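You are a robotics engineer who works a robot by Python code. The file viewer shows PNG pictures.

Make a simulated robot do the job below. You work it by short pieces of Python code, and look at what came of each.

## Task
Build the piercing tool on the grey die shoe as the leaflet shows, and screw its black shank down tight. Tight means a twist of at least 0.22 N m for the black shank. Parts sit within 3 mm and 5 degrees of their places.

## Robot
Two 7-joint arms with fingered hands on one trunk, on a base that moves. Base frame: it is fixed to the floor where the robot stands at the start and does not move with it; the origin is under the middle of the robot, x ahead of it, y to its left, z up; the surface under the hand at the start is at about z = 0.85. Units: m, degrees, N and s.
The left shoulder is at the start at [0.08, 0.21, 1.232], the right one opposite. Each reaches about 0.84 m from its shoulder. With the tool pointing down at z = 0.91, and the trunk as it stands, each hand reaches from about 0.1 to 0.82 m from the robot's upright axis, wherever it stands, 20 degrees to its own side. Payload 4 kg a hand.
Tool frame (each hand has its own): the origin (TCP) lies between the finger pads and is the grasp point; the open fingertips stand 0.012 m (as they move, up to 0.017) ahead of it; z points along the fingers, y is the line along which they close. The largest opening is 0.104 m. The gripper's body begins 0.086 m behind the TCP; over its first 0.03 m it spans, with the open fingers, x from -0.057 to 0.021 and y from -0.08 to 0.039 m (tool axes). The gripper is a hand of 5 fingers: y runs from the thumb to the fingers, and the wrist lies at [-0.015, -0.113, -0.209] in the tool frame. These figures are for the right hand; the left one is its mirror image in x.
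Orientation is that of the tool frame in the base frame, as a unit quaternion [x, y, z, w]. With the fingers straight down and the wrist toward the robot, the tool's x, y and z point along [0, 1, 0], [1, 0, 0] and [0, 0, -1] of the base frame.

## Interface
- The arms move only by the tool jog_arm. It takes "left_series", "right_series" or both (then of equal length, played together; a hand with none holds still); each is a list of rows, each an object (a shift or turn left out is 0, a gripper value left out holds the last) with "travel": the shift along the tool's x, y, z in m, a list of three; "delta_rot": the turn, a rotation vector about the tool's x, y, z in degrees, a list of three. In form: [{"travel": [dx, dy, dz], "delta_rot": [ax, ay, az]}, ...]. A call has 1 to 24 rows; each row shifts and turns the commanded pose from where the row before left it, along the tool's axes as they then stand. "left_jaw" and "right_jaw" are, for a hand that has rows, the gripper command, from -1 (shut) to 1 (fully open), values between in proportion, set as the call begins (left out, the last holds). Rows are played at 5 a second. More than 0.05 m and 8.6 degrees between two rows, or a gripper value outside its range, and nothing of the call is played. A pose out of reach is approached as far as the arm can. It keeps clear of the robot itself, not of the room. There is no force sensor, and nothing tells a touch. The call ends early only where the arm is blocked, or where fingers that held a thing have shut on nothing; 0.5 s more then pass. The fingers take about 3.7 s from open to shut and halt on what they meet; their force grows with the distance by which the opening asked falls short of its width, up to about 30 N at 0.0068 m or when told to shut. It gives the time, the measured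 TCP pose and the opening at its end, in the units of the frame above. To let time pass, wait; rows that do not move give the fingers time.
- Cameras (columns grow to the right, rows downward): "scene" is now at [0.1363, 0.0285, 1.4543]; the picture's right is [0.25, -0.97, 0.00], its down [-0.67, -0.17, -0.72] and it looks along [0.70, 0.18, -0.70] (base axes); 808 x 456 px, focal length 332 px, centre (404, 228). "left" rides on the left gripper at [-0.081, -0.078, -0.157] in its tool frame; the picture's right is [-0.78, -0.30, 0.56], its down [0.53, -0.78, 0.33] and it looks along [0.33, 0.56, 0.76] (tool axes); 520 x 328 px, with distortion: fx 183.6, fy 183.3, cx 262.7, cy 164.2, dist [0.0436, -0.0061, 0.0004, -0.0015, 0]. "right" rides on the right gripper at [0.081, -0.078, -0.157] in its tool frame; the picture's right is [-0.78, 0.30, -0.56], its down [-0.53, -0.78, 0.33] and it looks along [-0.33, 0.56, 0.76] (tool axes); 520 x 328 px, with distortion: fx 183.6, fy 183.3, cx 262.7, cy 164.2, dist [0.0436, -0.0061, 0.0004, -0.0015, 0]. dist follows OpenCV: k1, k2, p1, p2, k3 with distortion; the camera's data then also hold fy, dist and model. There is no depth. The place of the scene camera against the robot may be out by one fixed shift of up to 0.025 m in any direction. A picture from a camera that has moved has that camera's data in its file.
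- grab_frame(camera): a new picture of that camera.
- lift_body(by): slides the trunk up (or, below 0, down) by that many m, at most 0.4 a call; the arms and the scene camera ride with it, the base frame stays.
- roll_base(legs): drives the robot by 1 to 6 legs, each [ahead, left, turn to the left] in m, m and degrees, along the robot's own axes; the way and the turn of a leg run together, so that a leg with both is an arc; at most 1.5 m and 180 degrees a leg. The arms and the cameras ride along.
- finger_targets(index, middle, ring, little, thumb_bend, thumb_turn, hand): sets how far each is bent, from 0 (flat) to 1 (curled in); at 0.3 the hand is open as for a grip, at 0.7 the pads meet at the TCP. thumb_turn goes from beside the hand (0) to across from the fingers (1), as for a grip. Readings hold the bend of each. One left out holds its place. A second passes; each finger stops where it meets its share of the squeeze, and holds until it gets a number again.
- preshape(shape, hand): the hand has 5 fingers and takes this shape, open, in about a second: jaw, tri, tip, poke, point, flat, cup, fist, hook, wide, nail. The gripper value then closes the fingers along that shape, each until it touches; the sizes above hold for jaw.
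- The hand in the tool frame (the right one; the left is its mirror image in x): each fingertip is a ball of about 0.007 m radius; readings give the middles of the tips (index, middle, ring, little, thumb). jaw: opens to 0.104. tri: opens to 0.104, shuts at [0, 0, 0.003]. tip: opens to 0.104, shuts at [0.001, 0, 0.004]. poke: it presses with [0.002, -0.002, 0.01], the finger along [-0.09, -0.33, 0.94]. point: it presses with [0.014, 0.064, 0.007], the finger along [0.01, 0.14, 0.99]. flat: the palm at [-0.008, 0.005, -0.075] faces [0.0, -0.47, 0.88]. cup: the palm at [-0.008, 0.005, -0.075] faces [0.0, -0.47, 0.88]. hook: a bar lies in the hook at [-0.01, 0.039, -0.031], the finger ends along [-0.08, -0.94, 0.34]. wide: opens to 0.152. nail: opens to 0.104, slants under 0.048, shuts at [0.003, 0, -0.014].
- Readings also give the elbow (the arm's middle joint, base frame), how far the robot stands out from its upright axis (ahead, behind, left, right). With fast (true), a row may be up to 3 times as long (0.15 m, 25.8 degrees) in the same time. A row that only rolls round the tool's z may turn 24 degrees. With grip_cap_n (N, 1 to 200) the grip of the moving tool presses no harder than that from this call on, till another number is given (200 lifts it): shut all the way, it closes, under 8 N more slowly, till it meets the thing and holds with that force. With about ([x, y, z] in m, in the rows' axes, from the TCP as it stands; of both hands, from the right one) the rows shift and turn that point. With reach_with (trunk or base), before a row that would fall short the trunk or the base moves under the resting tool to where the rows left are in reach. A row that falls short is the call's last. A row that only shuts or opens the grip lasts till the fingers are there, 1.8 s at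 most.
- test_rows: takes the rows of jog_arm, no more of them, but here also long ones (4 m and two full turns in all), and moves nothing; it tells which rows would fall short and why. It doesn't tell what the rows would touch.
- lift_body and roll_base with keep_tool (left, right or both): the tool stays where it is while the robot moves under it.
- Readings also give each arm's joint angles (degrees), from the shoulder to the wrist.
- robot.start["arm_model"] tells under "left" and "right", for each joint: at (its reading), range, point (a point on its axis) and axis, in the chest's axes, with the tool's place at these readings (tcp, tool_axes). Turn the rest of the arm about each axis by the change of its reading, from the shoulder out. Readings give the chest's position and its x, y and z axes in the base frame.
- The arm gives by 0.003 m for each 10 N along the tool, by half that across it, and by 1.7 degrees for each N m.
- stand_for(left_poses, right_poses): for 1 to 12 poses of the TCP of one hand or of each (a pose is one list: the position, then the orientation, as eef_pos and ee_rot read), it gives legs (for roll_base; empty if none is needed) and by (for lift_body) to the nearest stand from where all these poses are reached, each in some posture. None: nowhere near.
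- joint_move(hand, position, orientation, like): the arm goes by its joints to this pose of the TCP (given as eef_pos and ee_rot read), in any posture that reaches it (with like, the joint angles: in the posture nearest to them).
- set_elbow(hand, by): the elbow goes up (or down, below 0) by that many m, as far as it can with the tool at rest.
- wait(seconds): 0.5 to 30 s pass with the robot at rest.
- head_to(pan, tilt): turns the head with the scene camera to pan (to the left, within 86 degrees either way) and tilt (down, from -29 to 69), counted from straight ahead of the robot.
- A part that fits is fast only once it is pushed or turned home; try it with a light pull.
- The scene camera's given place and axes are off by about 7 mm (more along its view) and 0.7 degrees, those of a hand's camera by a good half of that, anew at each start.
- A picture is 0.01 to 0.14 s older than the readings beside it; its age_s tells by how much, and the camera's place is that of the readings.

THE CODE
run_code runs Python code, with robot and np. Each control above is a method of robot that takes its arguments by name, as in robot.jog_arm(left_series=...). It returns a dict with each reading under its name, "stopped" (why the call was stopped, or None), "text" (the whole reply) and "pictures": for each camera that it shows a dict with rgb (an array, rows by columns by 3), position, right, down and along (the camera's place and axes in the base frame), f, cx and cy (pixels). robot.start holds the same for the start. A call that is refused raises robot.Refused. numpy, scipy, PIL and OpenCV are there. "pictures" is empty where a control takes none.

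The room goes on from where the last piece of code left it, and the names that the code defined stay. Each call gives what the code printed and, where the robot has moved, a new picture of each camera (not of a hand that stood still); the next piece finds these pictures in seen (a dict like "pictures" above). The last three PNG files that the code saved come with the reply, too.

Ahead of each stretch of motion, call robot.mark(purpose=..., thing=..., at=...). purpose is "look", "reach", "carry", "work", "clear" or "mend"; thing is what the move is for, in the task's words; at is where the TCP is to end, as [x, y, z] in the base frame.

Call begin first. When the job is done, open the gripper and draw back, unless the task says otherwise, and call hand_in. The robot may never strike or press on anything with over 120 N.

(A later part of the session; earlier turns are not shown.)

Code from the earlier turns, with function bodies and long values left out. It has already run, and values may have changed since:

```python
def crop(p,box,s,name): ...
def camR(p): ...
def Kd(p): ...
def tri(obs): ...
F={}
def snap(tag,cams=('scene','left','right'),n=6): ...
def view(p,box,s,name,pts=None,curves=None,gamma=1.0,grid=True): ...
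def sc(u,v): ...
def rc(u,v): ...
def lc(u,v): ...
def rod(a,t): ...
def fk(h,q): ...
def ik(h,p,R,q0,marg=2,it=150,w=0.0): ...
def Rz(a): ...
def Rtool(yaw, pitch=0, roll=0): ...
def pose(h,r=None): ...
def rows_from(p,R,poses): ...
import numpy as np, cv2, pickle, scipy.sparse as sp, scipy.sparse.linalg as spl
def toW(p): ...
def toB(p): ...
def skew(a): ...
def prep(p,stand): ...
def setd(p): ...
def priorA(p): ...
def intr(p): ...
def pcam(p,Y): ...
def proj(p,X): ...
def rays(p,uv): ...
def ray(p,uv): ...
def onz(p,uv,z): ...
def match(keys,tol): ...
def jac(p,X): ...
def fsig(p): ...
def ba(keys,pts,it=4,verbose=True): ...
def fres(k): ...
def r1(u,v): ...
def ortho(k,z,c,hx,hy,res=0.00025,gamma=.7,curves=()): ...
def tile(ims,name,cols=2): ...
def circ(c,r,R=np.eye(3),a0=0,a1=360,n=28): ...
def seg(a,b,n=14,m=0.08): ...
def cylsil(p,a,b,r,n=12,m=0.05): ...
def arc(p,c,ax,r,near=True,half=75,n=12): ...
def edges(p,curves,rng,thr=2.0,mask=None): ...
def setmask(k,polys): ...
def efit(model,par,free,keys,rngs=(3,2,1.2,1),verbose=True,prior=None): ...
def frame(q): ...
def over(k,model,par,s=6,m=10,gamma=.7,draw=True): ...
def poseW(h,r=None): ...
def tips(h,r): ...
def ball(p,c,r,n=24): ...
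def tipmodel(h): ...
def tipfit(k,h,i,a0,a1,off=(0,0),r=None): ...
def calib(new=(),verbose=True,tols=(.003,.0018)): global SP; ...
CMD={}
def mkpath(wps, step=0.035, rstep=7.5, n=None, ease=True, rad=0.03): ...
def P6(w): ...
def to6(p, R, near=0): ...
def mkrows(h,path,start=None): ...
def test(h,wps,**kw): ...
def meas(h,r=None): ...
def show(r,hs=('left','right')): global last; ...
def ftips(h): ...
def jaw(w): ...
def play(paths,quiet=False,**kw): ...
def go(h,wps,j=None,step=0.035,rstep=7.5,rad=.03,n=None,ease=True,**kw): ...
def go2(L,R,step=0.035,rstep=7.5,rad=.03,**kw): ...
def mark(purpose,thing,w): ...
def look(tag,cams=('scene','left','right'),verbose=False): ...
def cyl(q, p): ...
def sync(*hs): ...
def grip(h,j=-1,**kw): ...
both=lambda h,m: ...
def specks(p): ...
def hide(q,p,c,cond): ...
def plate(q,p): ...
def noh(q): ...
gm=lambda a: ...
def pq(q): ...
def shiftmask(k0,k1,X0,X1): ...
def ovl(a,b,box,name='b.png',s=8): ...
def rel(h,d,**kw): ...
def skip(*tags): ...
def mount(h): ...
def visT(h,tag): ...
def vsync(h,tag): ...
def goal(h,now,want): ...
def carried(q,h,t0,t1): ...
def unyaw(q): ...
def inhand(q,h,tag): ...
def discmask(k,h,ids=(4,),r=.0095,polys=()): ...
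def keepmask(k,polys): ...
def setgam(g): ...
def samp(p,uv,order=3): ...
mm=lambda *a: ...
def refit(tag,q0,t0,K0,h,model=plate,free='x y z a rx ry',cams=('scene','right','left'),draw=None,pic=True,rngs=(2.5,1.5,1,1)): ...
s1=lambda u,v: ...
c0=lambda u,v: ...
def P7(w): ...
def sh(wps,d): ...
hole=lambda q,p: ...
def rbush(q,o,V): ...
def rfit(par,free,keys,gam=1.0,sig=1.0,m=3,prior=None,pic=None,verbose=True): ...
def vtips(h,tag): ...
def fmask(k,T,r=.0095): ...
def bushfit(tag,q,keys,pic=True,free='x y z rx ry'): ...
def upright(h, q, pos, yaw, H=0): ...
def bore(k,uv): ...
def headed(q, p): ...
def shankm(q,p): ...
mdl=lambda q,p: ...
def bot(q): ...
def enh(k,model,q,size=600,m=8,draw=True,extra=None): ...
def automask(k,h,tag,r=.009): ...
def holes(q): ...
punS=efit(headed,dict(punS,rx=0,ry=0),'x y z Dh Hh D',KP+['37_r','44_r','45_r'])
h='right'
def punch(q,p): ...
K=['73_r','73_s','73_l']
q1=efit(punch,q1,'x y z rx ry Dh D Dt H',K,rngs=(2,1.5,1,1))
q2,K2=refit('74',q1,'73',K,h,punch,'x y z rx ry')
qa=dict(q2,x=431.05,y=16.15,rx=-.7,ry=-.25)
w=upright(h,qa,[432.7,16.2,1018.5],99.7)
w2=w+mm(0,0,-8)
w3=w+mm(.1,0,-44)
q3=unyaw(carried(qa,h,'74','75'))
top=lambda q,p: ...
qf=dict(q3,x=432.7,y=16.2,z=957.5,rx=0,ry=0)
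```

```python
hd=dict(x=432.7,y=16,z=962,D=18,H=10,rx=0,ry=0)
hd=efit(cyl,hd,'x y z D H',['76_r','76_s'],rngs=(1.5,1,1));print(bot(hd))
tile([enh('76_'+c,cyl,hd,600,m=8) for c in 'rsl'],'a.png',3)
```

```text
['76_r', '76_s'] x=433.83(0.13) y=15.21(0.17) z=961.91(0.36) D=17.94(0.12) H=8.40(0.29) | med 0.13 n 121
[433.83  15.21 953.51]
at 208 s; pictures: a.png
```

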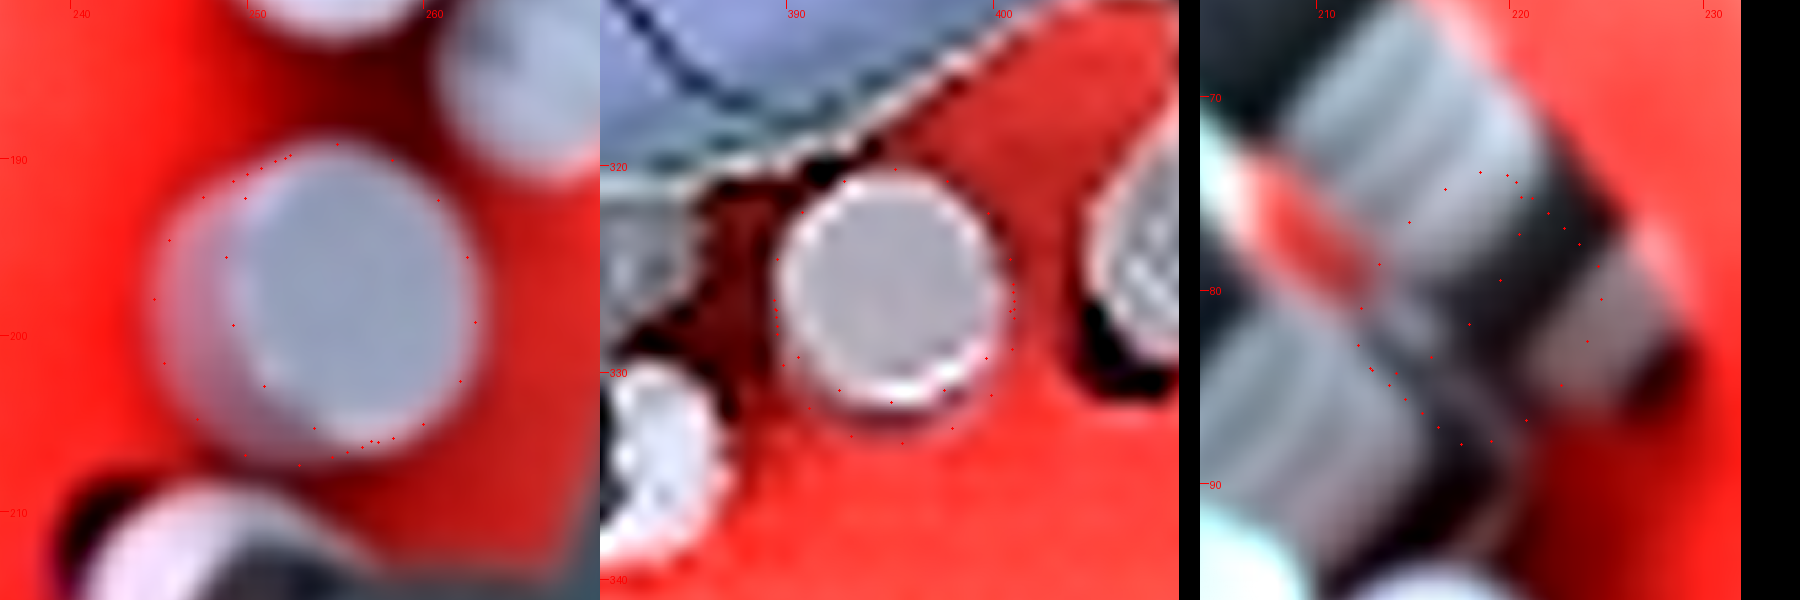

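```python
c=CMD[h].copy()
w=mm(606.0,-383.2,938,38)
wps=[mm(433,14,1010,99),mm(590,-345,1000,44),w]
test(h,wps,rad=[.03,.05])
mark('reach','small punch',mm(606,-383.2,916))
go(h,wps,rad=[.03,.05])
look('77');vsync(h,'77')
hd=efit(cyl,hd,'x y z D H',['77_l','77_s','76_r'],rngs=(1.5,1,1));print(bot(hd))
for k in ('77_r','77_s'): automask(k,h,'77')
pS=efit(headed,punS,'x y z Dh D',['77_r','77_s'],rngs=(1.5,1,1))
tile([enh('77_'+c,cyl,hd,600,m=8) for c in 'sl']+[enh('77_'+c,headed,pS,600,m=14) for c in 'rs'],'a.png',2)
```

```text
every row is in reach
stopped: None t 212.4 chest [ 0.1108 -0.0019  1.2726]
right [ 605.  -383.6  938.1   38.    -0.1    0.2] err [-1.04 -0.4   0.1  -0.02 -0.06  0.22] w 28.7 tri q [75.5, 85.1, -110.3, 78.5, 120.0, -41.4, -52.4] el [ 0.24 -0.5   1.25]
  * right joints allow a turn about the tool's z of : [20.0, -130.0]
77_s (1046, 0.12) [0.17 0.01 0.01 0.   0.   0.  ]
77_l (163, 0.12) [-0.26  0.94 -0.64  0.04 -0.02  0.04]
77_r (137, 0.17) [ 0.15 -0.05 -0.36  0.   -0.06  0.03]
vis right [ 605.26 -384.12  937.78   38.03    0.04    0.3 ]
['77_l', '77_s', '76_r'] x=434.03(0.08) y=15.46(0.08) z=961.87(0.14) D=17.57(0.13) H=9.38(0.21) | med 0.13 n 185
[434.03  15.46 952.49]
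['77_r', '77_s'] x=606.04(0.20) y=-382.52(0.09) z=916.45(0.34) Dh=14.82(0.14) D=8.49(0.24) | med 0.14 n 149
at 212 s; pictures: scene, right, a.png
```

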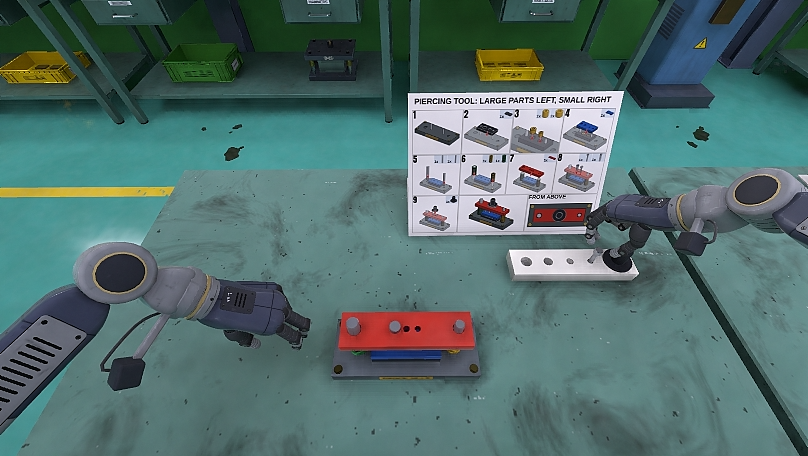

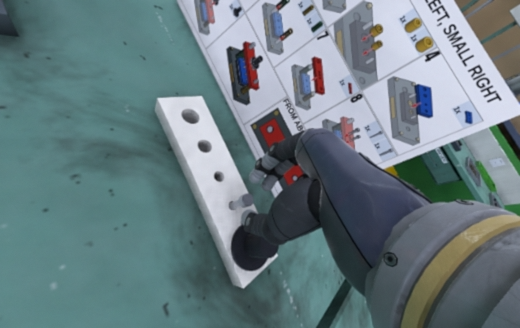

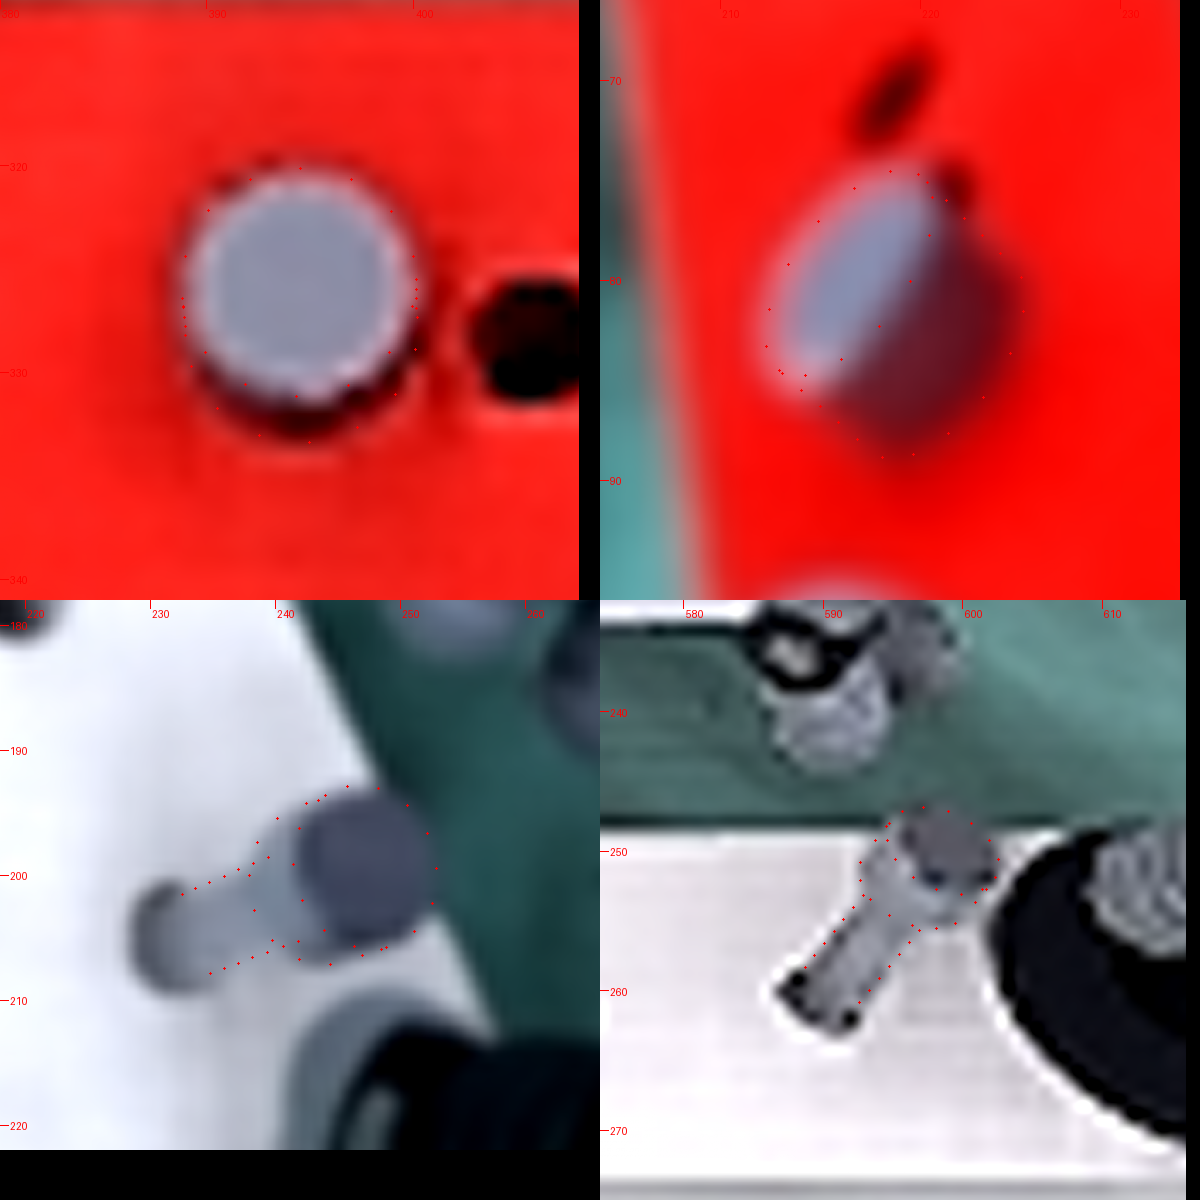

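```python
w=mm(605.5,-383.1,915.2,38)
go(h,[w],n=4)
grip(h,-1,grip_cap_n=11)
look('78');vsync(h,'78')
tile([enh('78_r',headed,pS,600,m=25),enh('78_s',headed,pS,600,m=25)],'a.png')
```

```text
stopped: None t 213.4 chest [ 0.1107 -0.0019  1.2726]
right [ 606.7 -383.1  915.2   38.1    0.2   -0.3] err [ 1.16  0.03  0.    0.09  0.2  -0.3 ] w 28.7 tri q [74.9, 82.0, -111.2, 76.8, 118.1, -39.6, -53.5] el [ 0.25 -0.5   1.24]
  * right joints allow a turn about the tool's z of : [20.0, -120.0]
stopped: None t 215.1 chest [ 0.1106 -0.0019  1.2726]
right [ 606.7 -383.3  915.4   38.1    0.2   -0.3] err [ 1.18 -0.19  0.2   0.09  0.2  -0.3 ] w 6.3 tri q [74.9, 82.0, -111.2, 76.9, 118.1, -39.6, -53.5] el [ 0.25 -0.5   1.24]
  * right joints allow a turn about the tool's z of : [20.0, -120.0]
tips [[8.0, 13.0, 4.0], [-8.7, 9.6, 4.2], [-25.9, -7.0, -61.2], [-36.6, -8.3, -67.2], [0.5, -10.1, 2.6]] [0.65, 0.68, 0.99, 1.0, 0.68, 1.0]
78_s (1052, 0.12) [0.11 0.02 0.03 0.   0.   0.  ]
78_l (165, 0.11) [-0.25  0.78 -0.6   0.04 -0.02  0.04]
78_r (122, 0.17) [-0.43  0.89  0.1   0.03 -0.01  0.03]
vis right [ 606.71 -383.64  915.41   38.01    0.13   -0.36]
at 215 s; pictures: scene, right, a.png
```

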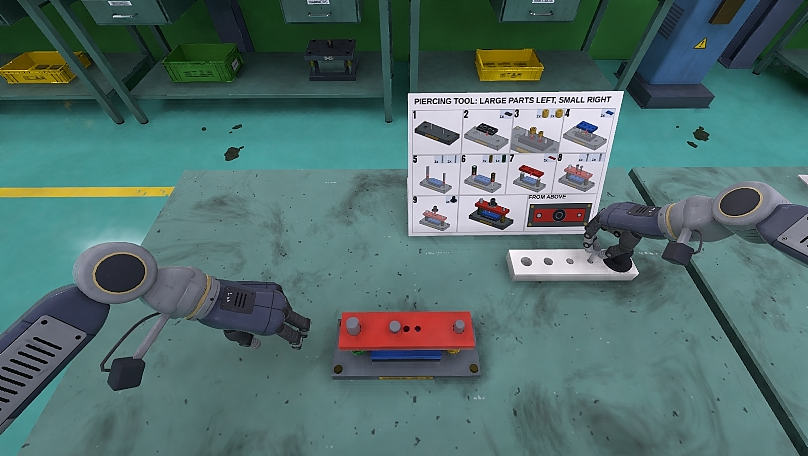

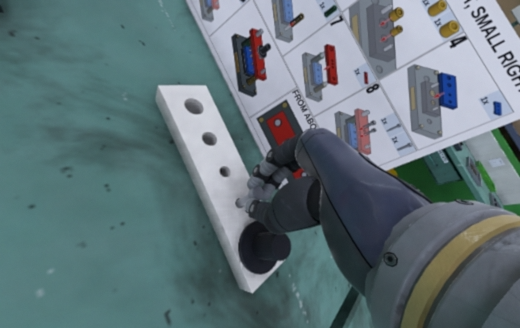

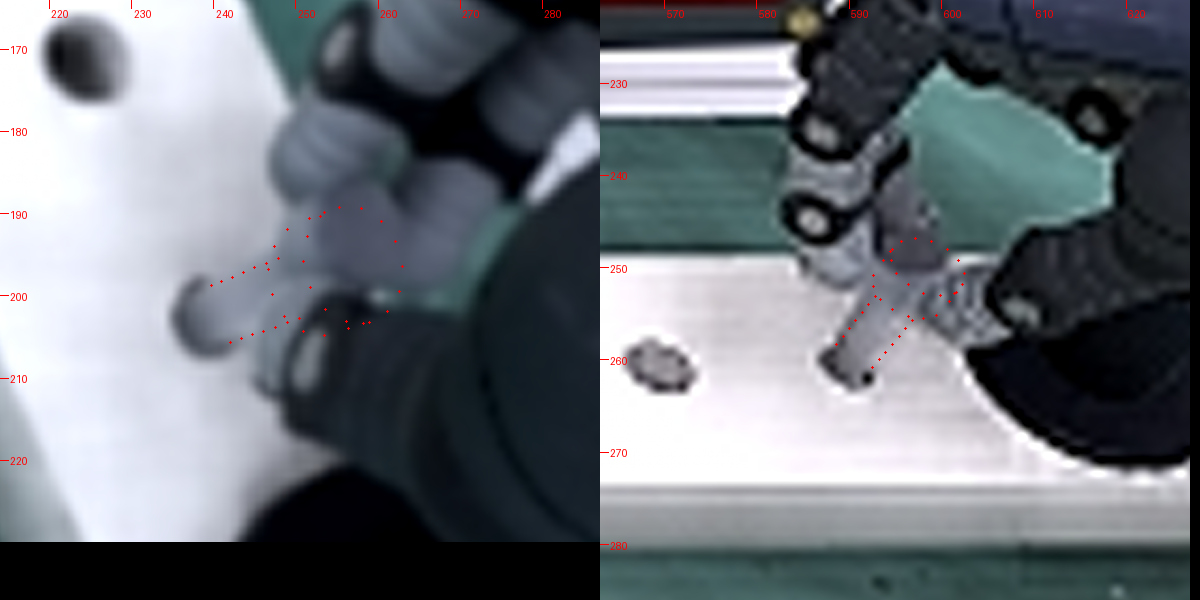

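```python
for k in ('78_r','78_s'): automask(k,h,'78',r=.0075)
s0=efit(headed,dict(pS,y=-379.5,x=606.5,rx=-4,Hh=9.5),'x y z rx ry',['78_r','78_s'],rngs=(2,1.5,1,1),prior={'z':(916.3,.3)})
print(inhand(s0,h,'78'))
tile([enh('78_r',headed,s0,600,m=12),enh('78_s',headed,s0,600,m=12)],'a.png')
```

```text
['78_r', '78_s'] x=609.28(0.31) y=-379.68(0.34) z=916.42(0.41) rx=-4.45(0.81) ry=2.62(0.86) | med 0.10 n 68
(array([ 1.53,  4.47, -1.01]), array([1.54, 4.92]))
at 215 s; pictures: a.png
```

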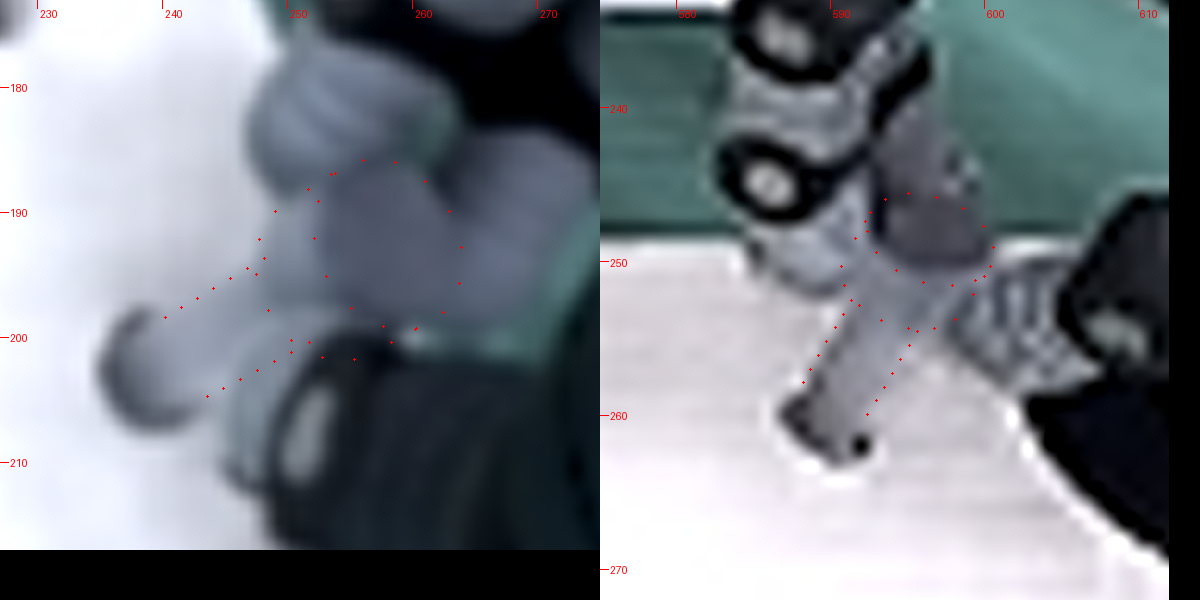

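```python
mark('carry','small punch',mm(433,-20,965))
rel(h,[1.6,2.8,40],n=5);ftips(h)
s1,K1=refit('79',dict(s0,H1=42,H=64,Dt=5.5,D=8.5,Dh=14,s0=15),'78',['78_r','78_s'],h,punch,'x y z rx ry',rngs=(4,3,2,1,1))
print(inhand(s1,h,'79'))
```

```text
stopped: None t 216.5 chest [ 0.1095 -0.0011  1.2753]
right [ 606.6 -379.6  954.9   38.     0.1   -0.3] err [-1.74  1.23 -0.51 -0.04 -0.04  0.03] w 6.3 tri q [75.6, 86.9, -109.2, 80.5, 119.0, -41.6, -49.8] el [ 0.25 -0.51  1.27]
  * right joints allow a turn about the tool's z of : [20.0, -130.0]
tips [[8.0, 13.0, 4.0], [-8.7, 9.6, 4.2], [-24.5, -5.5, -65.2], [-37.1, -5.6, -70.0], [0.5, -10.1, 2.6]] [0.65, 0.69, 1.0, 1.0, 0.68, 1.0]
79_s (1025, 0.14) [ 0.03 -0.04  0.01  0.    0.    0.  ]
79_r (145, 0.16) [-0.56  0.    0.85 -0.   -0.06  0.06]
79_l (165, 0.12) [-0.23  0.78 -0.52  0.04 -0.01  0.03]
{'x': 609.71, 'y': -376.14, 'z': 955.95, 'a': 0.0, 'rx': -4.49, 'ry': 2.66}
['79_r', '79_s'] x=608.44(0.27) y=-375.66(0.29) z=957.25(0.43) rx=-4.53(0.34) ry=2.86(0.32) | med 0.13 n 113
(array([ 2.69,  3.68, -2.39]), array([1.46, 5.11]))
at 217 s; pictures: scene, right, a.png
```

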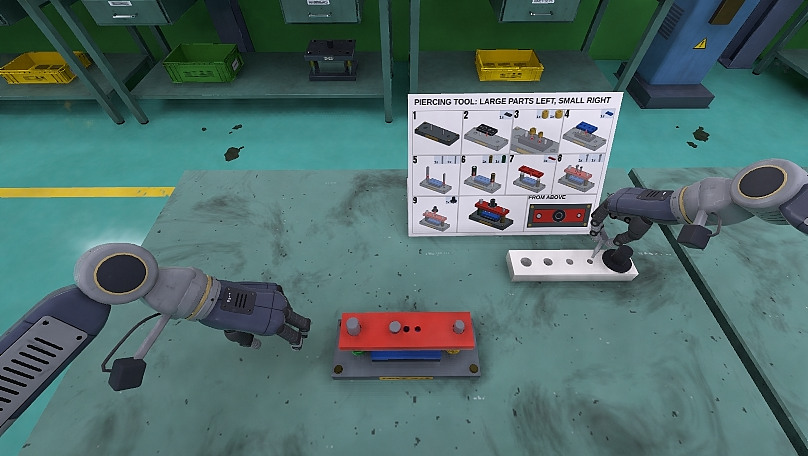

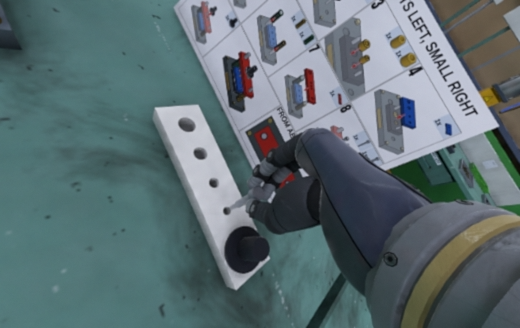

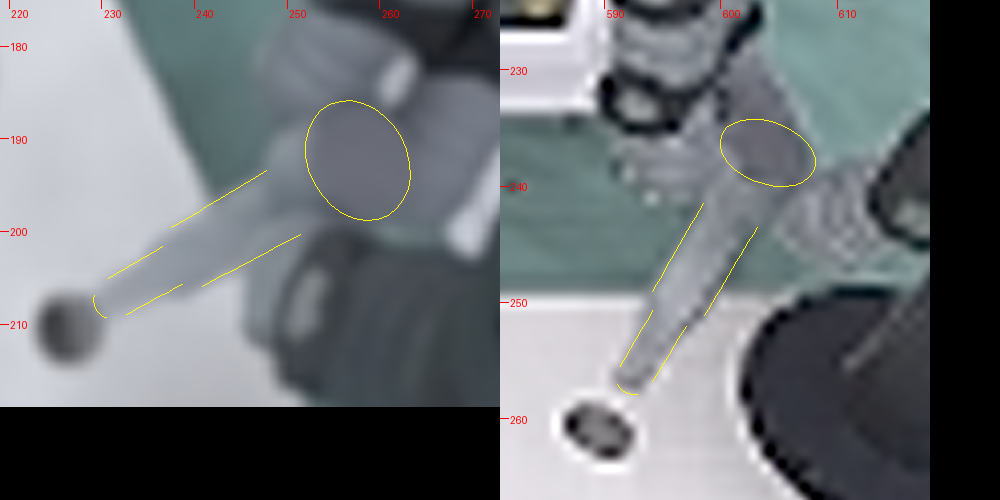

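```python
vsync(h,'79')
cir=lambda q,p:[circ(frame(q)[0],q['d']/2e3)]
for K_ in (['79_s'],['78_s'],['77_s'],['79_l'],['76_r']):
    efit(cir,dict(x=433.5,y=-20,z=952.2,d=9.8),'x y d',K_,rngs=(2,1,1))
for yw in (38,45):
    w=upright(h,s1,[433.5,-20,1027],yw);print(w)
    wps=[CMD[h]+mm(-3,8,70),w+mm(25,-40,18),w]
    test(h,wps+[w+mm(0,0,-61)],rad=[.05,.03,0.001])
```

```text
vis right [ 607.2  -380.05  954.88   38.01    0.08   -0.36]
['79_s'] x=433.49(0.15) y=-20.28(0.16) d=9.40(0.22) | med 0.03 n 29
['78_s'] x=433.37(0.17) y=-20.29(0.17) d=9.53(0.24) | med 0.05 n 29
['77_s'] x=433.36(0.16) y=-20.26(0.16) d=9.49(0.23) | med 0.04 n 29
['79_l'] x=433.96(0.27) y=-19.04(0.36) d=8.37(0.43) | med 0.05 n 29
['76_r'] x=433.47(0.11) y=-20.84(0.10) d=9.61(0.15) | med 0.11 n 29
[ 0.4324 -0.0242  1.0242 38.      5.114   1.4639]
every row is in reach
[ 0.4329 -0.0243  1.0242 45.      5.114   1.4639]
every row is in reach
at 217 s; pictures: scene
```

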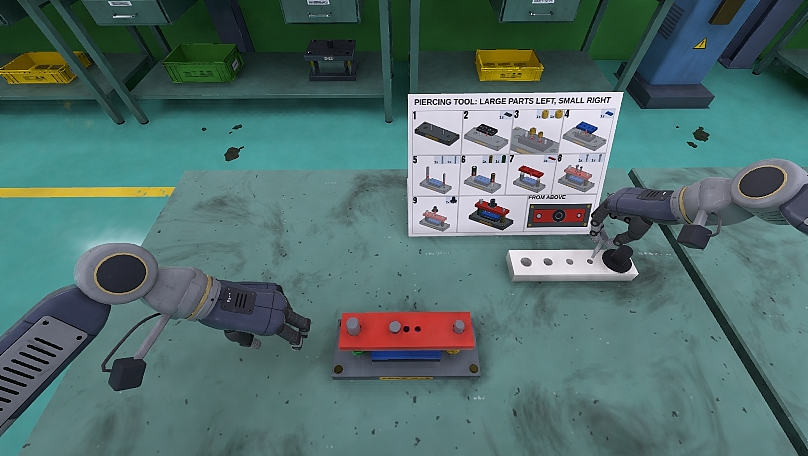

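```python
w=upright(h,s1,[433.5,-20.2,1027],42)
wps=[CMD[h]+mm(-15,25,70),w+mm(30,-45,20),w]
go(h,wps,rad=[.06,.03]);ftips(h)
look('80');vsync(h,'80')
K=['80_r','80_s','80_l']
for k in K: automask(k,h,'80',r=.0078)
s2=unyaw(carried(s1,h,'79','80'));pq(s2)
s2=efit(punch,dict(s2,H1=46),'x y z rx ry H',K,rngs=(2,1.5,1,1));print(bot(s2),inhand(s2,h,'80'))
tile([enh(k,punch,s2,600,m=10) for k in K]+[over(k,punch,s2,600,m=10,gamma=.8,draw=False) for k in K],'a.png',3)
```

```text
stopped: None t 220.1 chest [ 0.1116 -0.001   1.2719]
right [ 434.8  -21.8 1026.    41.8    4.9    1.6] err [ 2.07  2.68  1.77 -0.2  -0.19  0.1 ] w 7.1 tri q [40.6, 83.3, -103.5, 136.0, 38.5, -62.7, 66.0] el [ 0.4  -0.42  1.24]
  * right joints allow a turn about the tool's z of : [100.0, -30.0]
tips [[8.9, 10.8, 3.2], [-8.7, 9.6, 4.2], [-24.7, -3.7, -66.3], [-37.1, -5.6, -70.0], [-1.0, -10.7, 3.0]] [0.67, 0.68, 1.0, 1.0, 0.68, 1.0]
80_s (873, 0.12) [ 0.04 -0.09 -0.01  0.    0.    0.  ]
80_l (169, 0.13) [ 0.59 -0.44 -0.58 -0.04  0.    0.02]
80_r (161, 0.16) [-0.43  1.11 -0.64  0.01  0.03 -0.05]
vis right [ 433.7   -22.18 1025.72   41.82    4.9     1.57]
{'x': 434.48, 'y': -17.87, 'z': 1028.45, 'a': 0.0, 'rx': -0.06, 'ry': 0.23}
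['80_r', '80_s', '80_l'] x=435.71(0.20) y=-18.93(0.21) z=1028.69(0.36) rx=3.06(0.26) ry=1.73(0.31) H=64.25(0.44) | med 0.12 n 161
[433.77 -15.5  964.56] (array([ 1.15,  3.9 , -2.62]), array([-1.87,  4.14]))
at 220 s; pictures: scene, right, a.png
```

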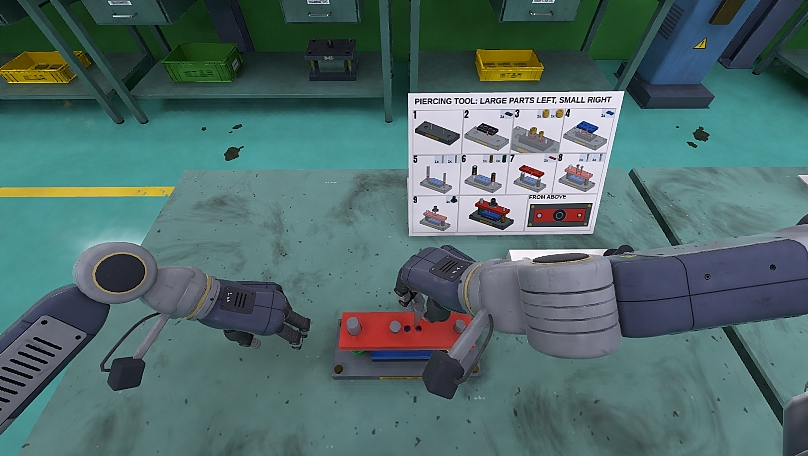

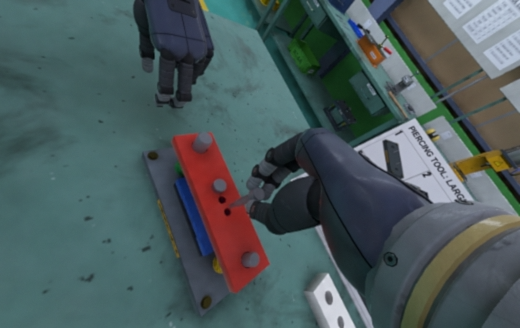

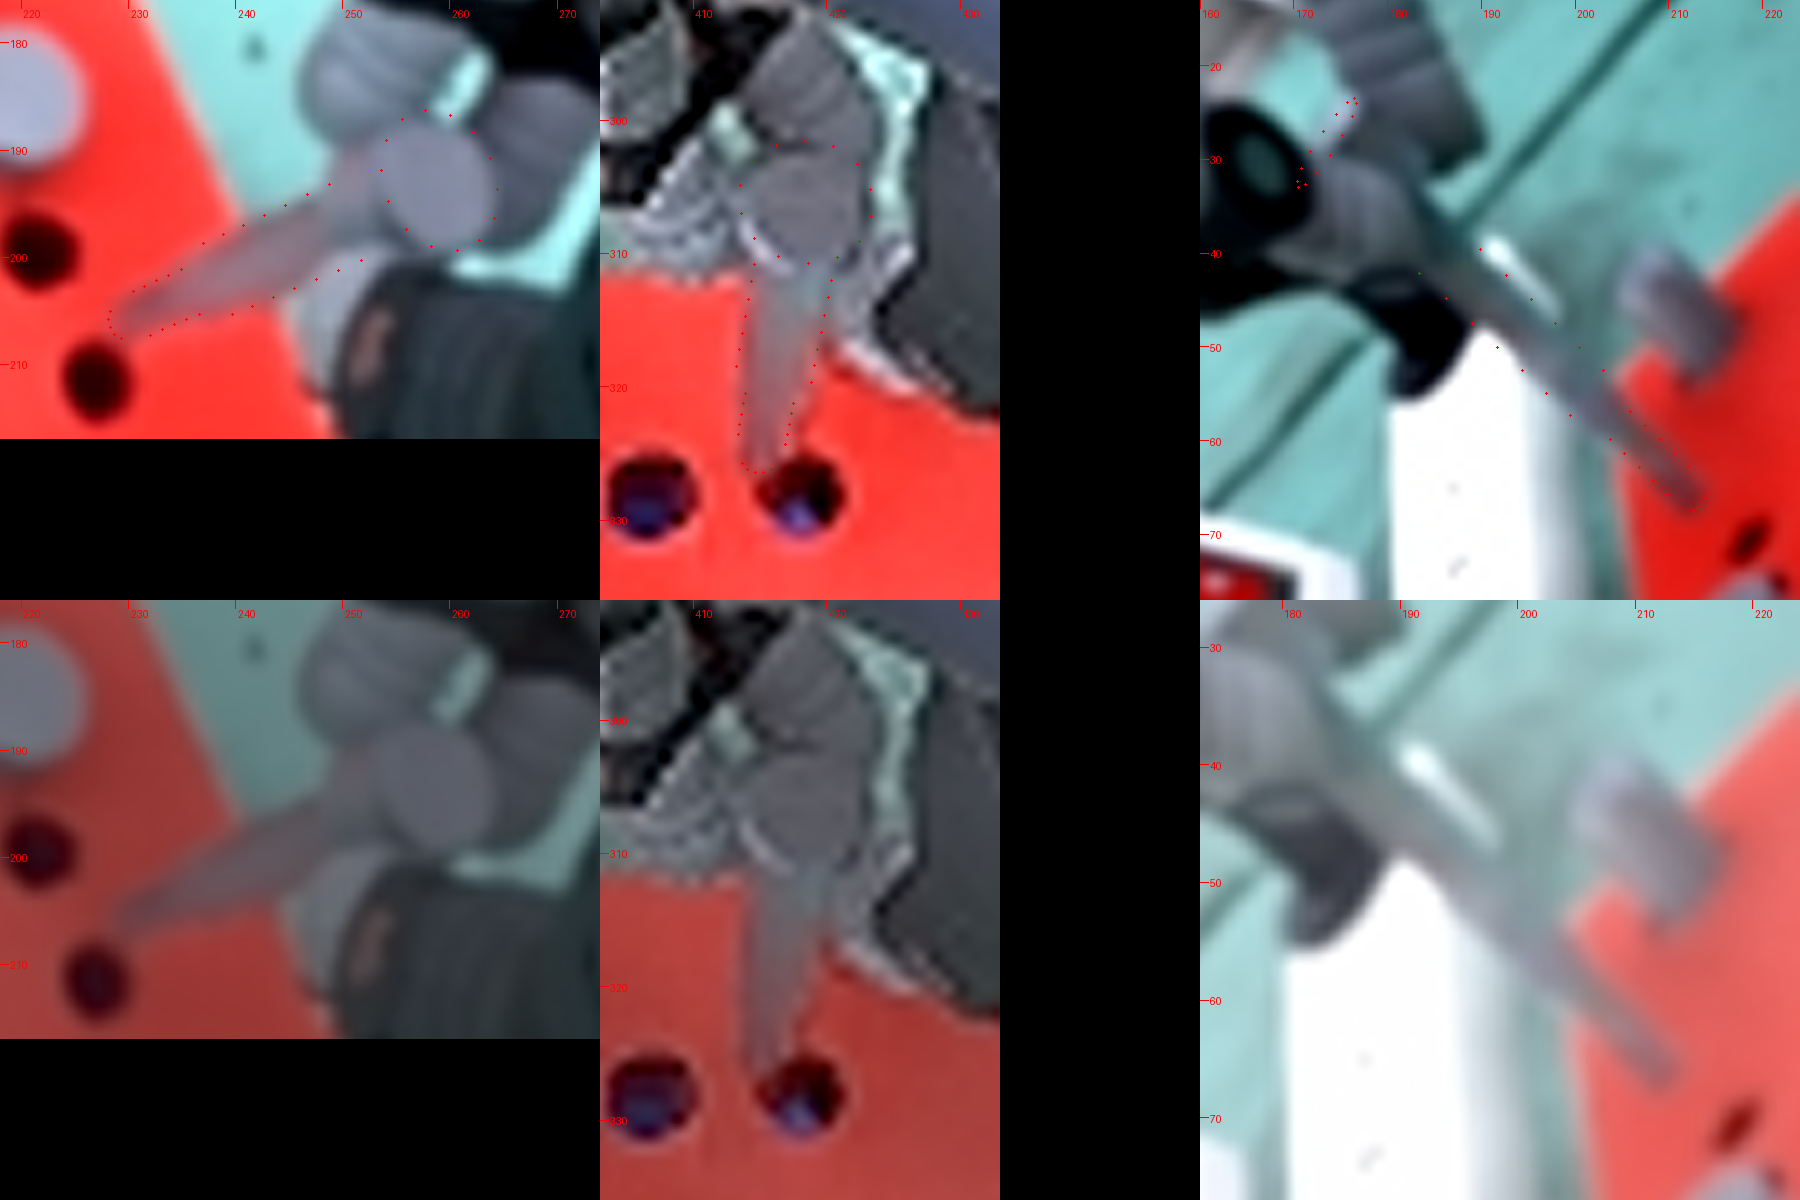

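```python
w=upright(h,s2,[433.45,-20.3,1019.8],41.8);print(w)
go(h,[w],n=3);ftips(h)
s3,K3=refit('81',s2,'80',K,h,punch,'x y z rx ry');print(bot(s3),inhand(s3,h,'81'));vsync(h,'81')
```

```text
[ 0.4315 -0.0237  1.0169 41.8     4.1393 -1.872 ]
stopped: None t 221.2 chest [ 0.1116 -0.0011  1.2719]
right [ 431.5  -26.2 1018.    42.1    4.5   -2. ] err [-0.02 -2.52  1.05  0.26  0.35 -0.11] w 7.1 tri q [38.0, 82.5, -105.7, 136.6, 34.4, -67.0, 67.7] el [ 0.41 -0.41  1.24]
  * right joints allow a turn about the tool's z of : [90.0, -30.0]
tips [[8.8, 12.6, 2.8], [-8.7, 9.6, 4.2], [-24.7, -3.7, -66.3], [-37.1, -5.6, -70.0], [-0.1, -10.1, 3.2]] [0.67, 0.69, 1.0, 1.0, 0.68, 1.0]
81_s (903, 0.11) [ 0.    0.09 -0.03 -0.   -0.   -0.  ]
81_r (138, 0.16) [-0.15  0.09 -0.25  0.01  0.05  0.04]
81_l (167, 0.12) [ 0.76 -0.41 -0.47 -0.03  0.03  0.02]
{'x': 433.48, 'y': -22.86, 'z': 1020.32, 'a': 0.0, 'rx': 0.11, 'ry': -0.3}
['81_r', '81_s', '81_l'] x=433.15(0.18) y=-23.03(0.21) z=1020.75(0.21) rx=0.65(0.30) ry=-0.92(0.22) | med 0.13 n 156
[434.18 -22.3  956.51] (array([ 1.25,  3.58, -3.05]), array([-1.86,  3.32]))
vis right [ 431.58  -26.27 1017.47   42.07    4.44   -1.99]
at 221 s; pictures: scene, right, a.png
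```

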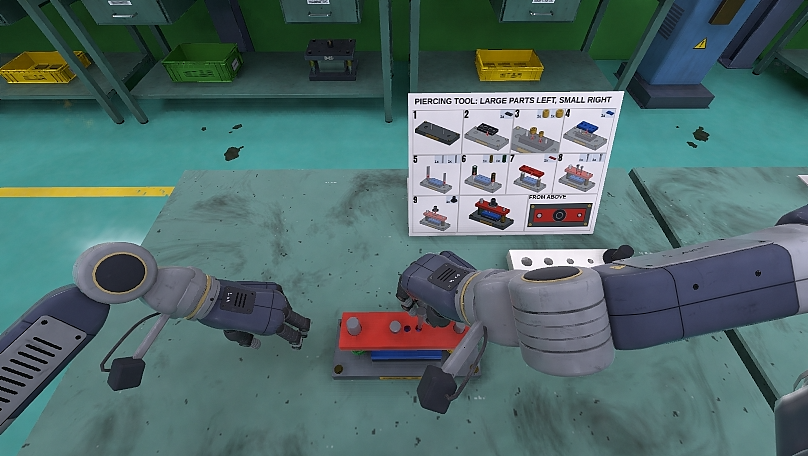

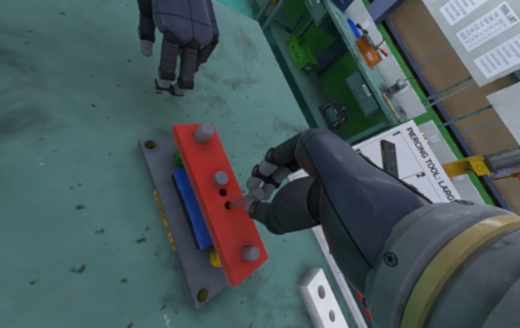

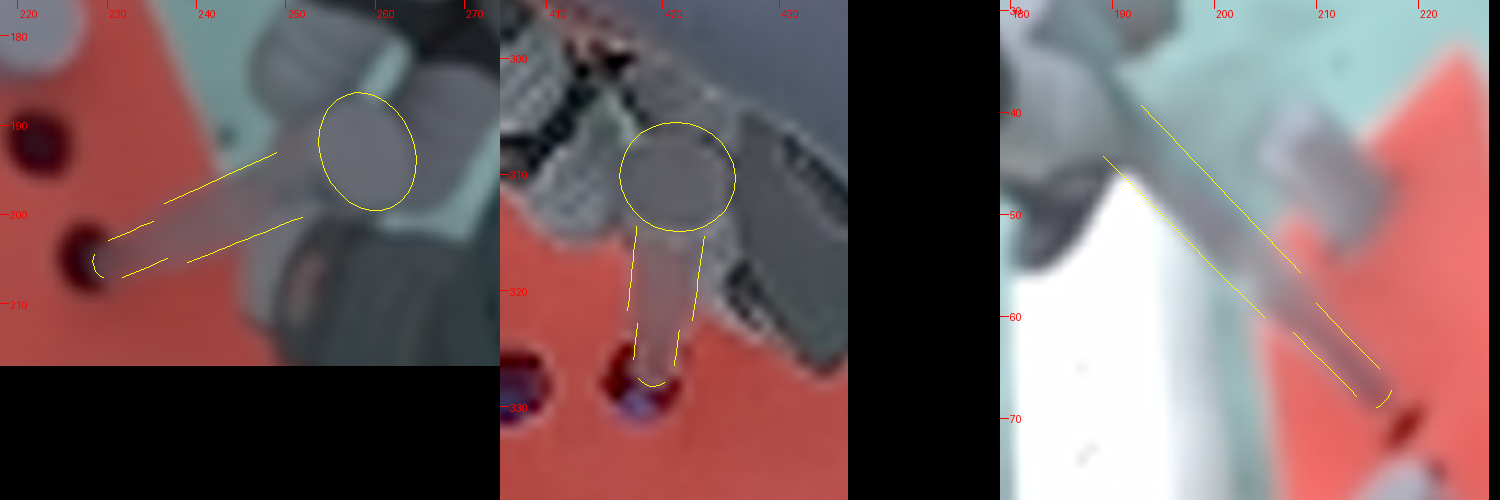

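```python
sa=dict(s3,x=433.25,y=-22.95,rx=.45,ry=-.7)
w=upright(h,sa,[433.45,-20.3,1018.5],42);print(w)
play({h:np.vstack([w,mkpath([w,w+mm(0,0,-15)],n=5,ease=False)])});ftips(h)
s4,K4=refit('82',dict(sa,H=49,H1=42,Dt=7),'81',K3,h,lambda q,p:punch(q,p)[:3],'x y z rx ry');print(bot(s4),inhand(s4,h,'82'));vsync(h,'82')
```

```text
[ 0.4317 -0.0236  1.0153 42.      3.6211 -1.8569]
stopped: None t 222.9 chest [ 0.1116 -0.001   1.2719]
right [433.3 -23.2 999.9  42.    3.7  -2.1] err [ 1.55  0.49 -0.37  0.04  0.06 -0.2 ] w 7.1 tri q [37.1, 80.1, -109.0, 134.6, 31.1, -66.4, 67.8] el [ 0.41 -0.4   1.23]
  * right joints allow a turn about the tool's z of : [90.0, -30.0]
tips [[8.8, 12.6, 2.8], [-8.7, 9.6, 4.2], [-24.7, -3.7, -66.3], [-37.1, -5.6, -70.0], [-0.1, -10.1, 3.2]] [0.67, 0.69, 1.0, 1.0, 0.68, 1.0]
82_s (897, 0.11) [-0.02 -0.01 -0.03  0.   -0.    0.  ]
82_r (142, 0.16) [ 0.13  0.26  1.33  0.07 -0.01  0.09]
82_l (170, 0.12) [ 0.57 -0.41 -0.49 -0.03  0.02  0.03]
{'x': 434.36, 'y': -20.16, 'z': 1003.35, 'a': 0.0, 'rx': -0.05, 'ry': -0.08}
['82_r', '82_s', '82_l'] x=434.13(0.42) y=-19.43(0.39) z=1001.32(0.78) rx=-1.29(0.70) ry=-0.29(0.79) | med 0.15 n 74
[434.38 -20.54 952.33] (array([ 2.02,  3.91, -1.09]), array([-0.79,  4.29]))
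vis right [ 432.67  -23.53 1000.06   42.1     3.64   -1.95]
at 223 s; pictures: scene, right, a.png
```

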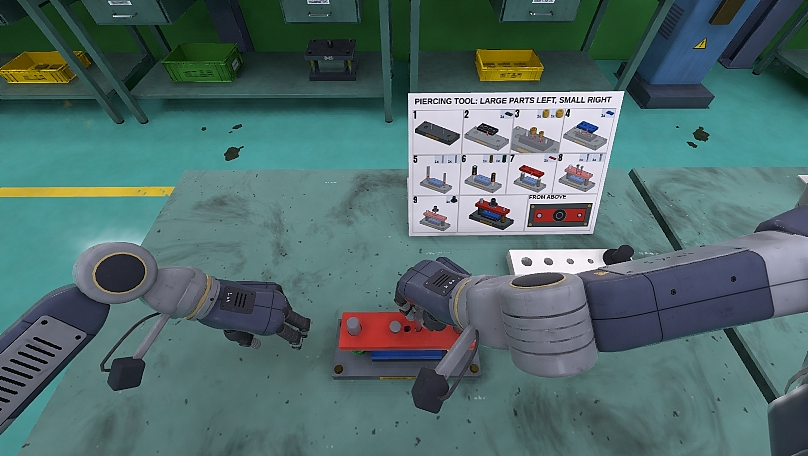

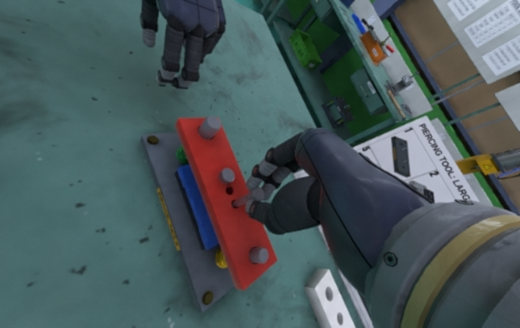

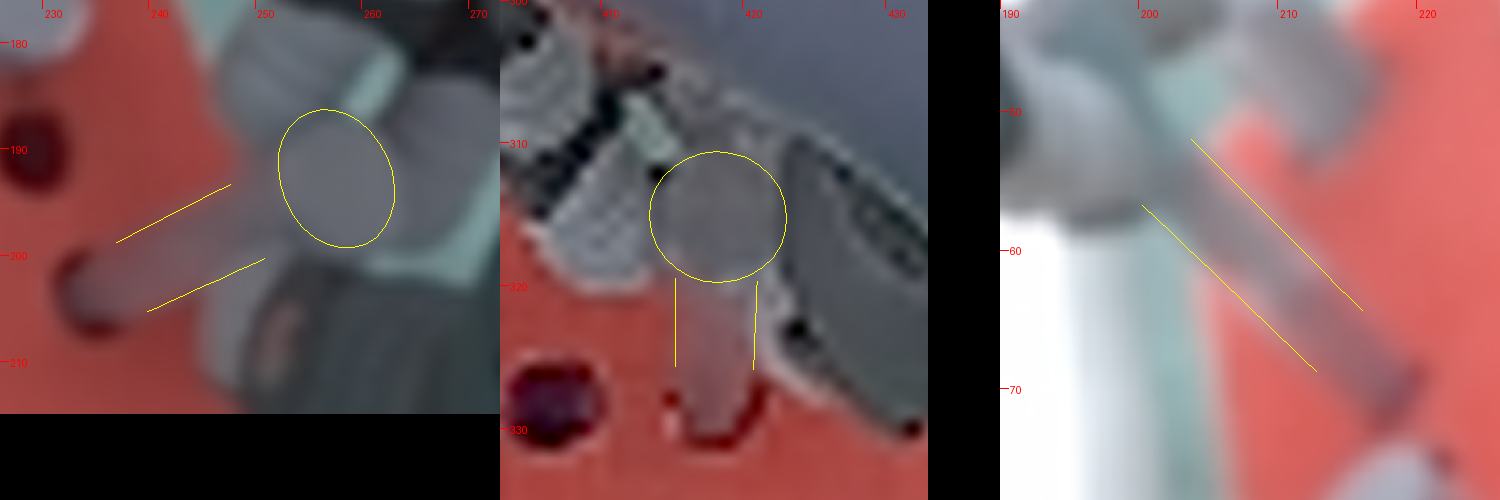

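```python
c=CMD[h].copy();a=c+mm(-.9,-.1,-2.5);b=a+mm(0,0,-7.5);e=a+mm(-.1,.1,-26)
play({h:np.vstack([a,mkpath([a,b],n=3,ease=False),mkpath([b,e],n=5,ease=False)])});ftips(h)
look('83');s5=unyaw(carried(sa,h,'81','83'));pq(s5);print(bot(s5));vsync(h,'83')
tile([over('83_'+c,punch,s5,600,m=18) for c in 'rsl'],'a.png',3)
```

```text
stopped: None t 225.5 chest [ 0.1102 -0.0011  1.2743]
right [430.7 -22.3 971.6  42.    3.5  -2. ] err [-0.94  1.24  0.04 -0.06 -0.1  -0.02] w 6.6 tri q [37.6, 75.9, -115.8, 132.2, 23.1, -64.3, 69.3] el [ 0.41 -0.41  1.21]
  * right joints allow a turn about the tool's z of : [50.0, -40.0]
tips [[8.2, 12.7, 3.8], [-9.0, 8.2, 2.7], [-24.7, -3.7, -66.3], [-37.1, -5.6, -70.0], [1.2, -9.4, 3.3]] [0.66, 0.7, 1.0, 1.0, 0.68, 1.0]
83_s (880, 0.15) [ 0.04  0.03 -0.01  0.    0.   -0.  ]
83_l (167, 0.12) [ 0.56 -0.34 -0.44 -0.04  0.01  0.02]
83_r (133, 0.15) [ 0.41 -0.05  0.27  0.   -0.02 -0.12]
{'x': 433.0, 'y': -19.72, 'z': 974.42, 'a': 0.0, 'rx': -0.09, 'ry': 0.0}
[433.   -19.82 910.17]
vis right [431.28 -23.06 971.12  42.04   3.56  -1.92]
at 226 s; pictures: scene, right, a.png
```

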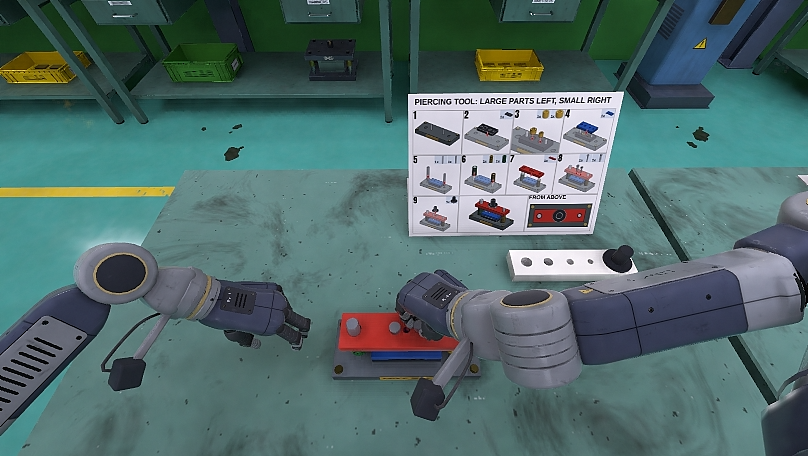

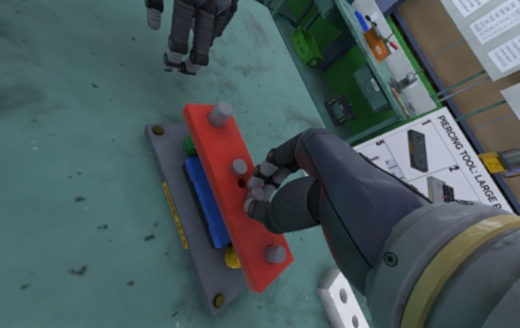

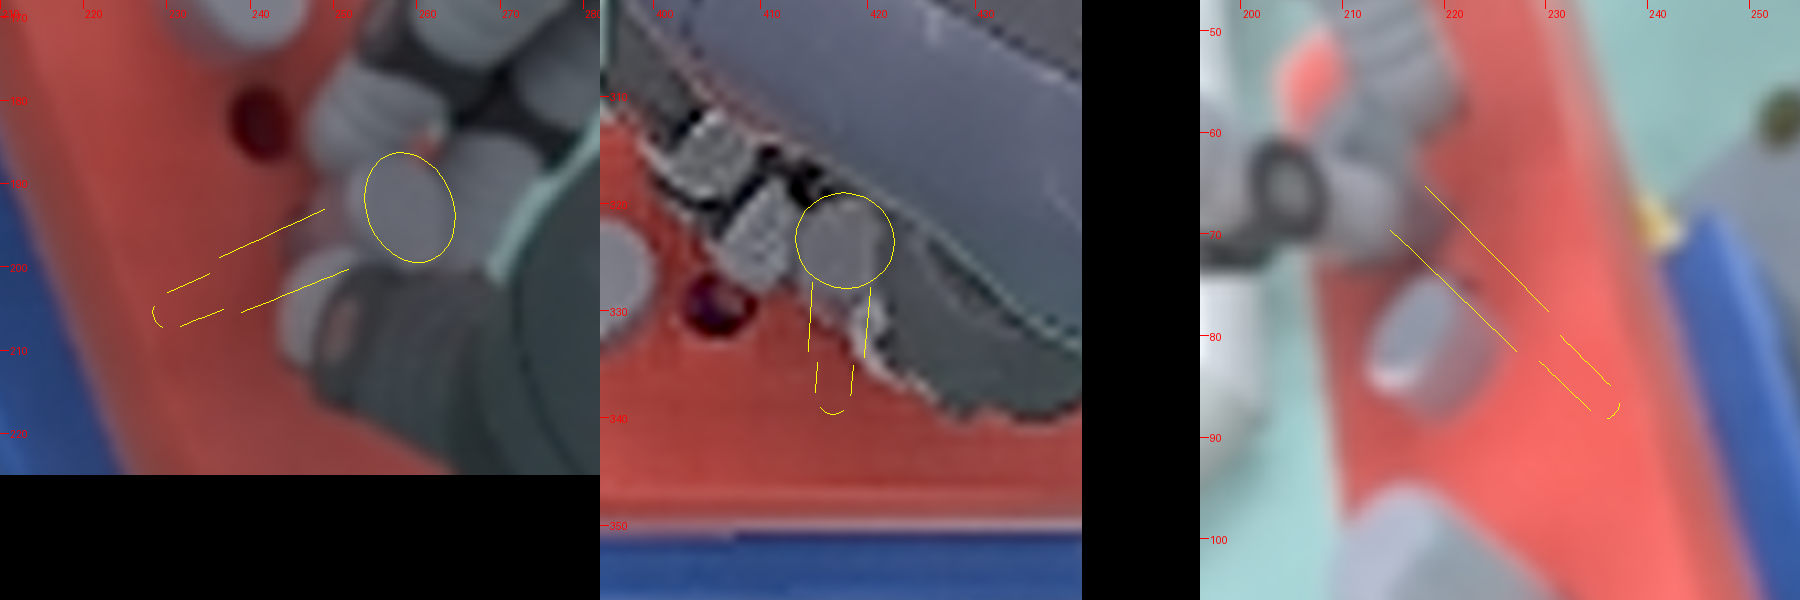

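```python
def e2(k,box,s=14,lo=None,hi=None,curves=None):
    p=F[k];w=p['img'][box[1]:box[3],box[0]:box[2]];l,h_=np.percentile(w,[10,85]);l=lo or l;h_=hi or h_
    return view(dict(img=np.clip((p['img']-l)/(h_-l),0,1)*255,rgb=None),box,s,None,curves=curves)
B=(240,178,276,214)
tile([e2(t+'_r',B,16,40,110) for t in ('80','81','82','83')]+[e2('83_s',(400,308,436,344),16,30,130,[proj('83_s',circ([.43345,-.0203,.9742],.007))]),e2('83_l',(196,50,232,86),16,40,170,[proj('83_l',circ([.43345,-.0203,.9742],.007))])],'a.png',3)
print(F['83_r']['img'][193,250:268].mean(1).round())
efit(cir,dict(x=433,y=-2,z=952.2,d=10.5),'x y d',['83_r'],rngs=(2,1,1));efit(cir,dict(x=433,y=-2,z=952.2,d=10.5),'x y d',['82_r'],rngs=(2,1,1))
```

```text
[57. 61. 75. 82. 76. 74. 75. 75. 75. 74. 74. 75. 73. 69. 64. 64. 66. 67.]
['83_r'] x=432.53(0.18) y=-1.39(0.11) d=11.13(0.23) | med 0.06 n 26
['82_r'] x=433.29(0.14) y=-2.56(0.13) d=10.57(0.19) | med 0.06 n 29
at 226 s; pictures: a.png
```

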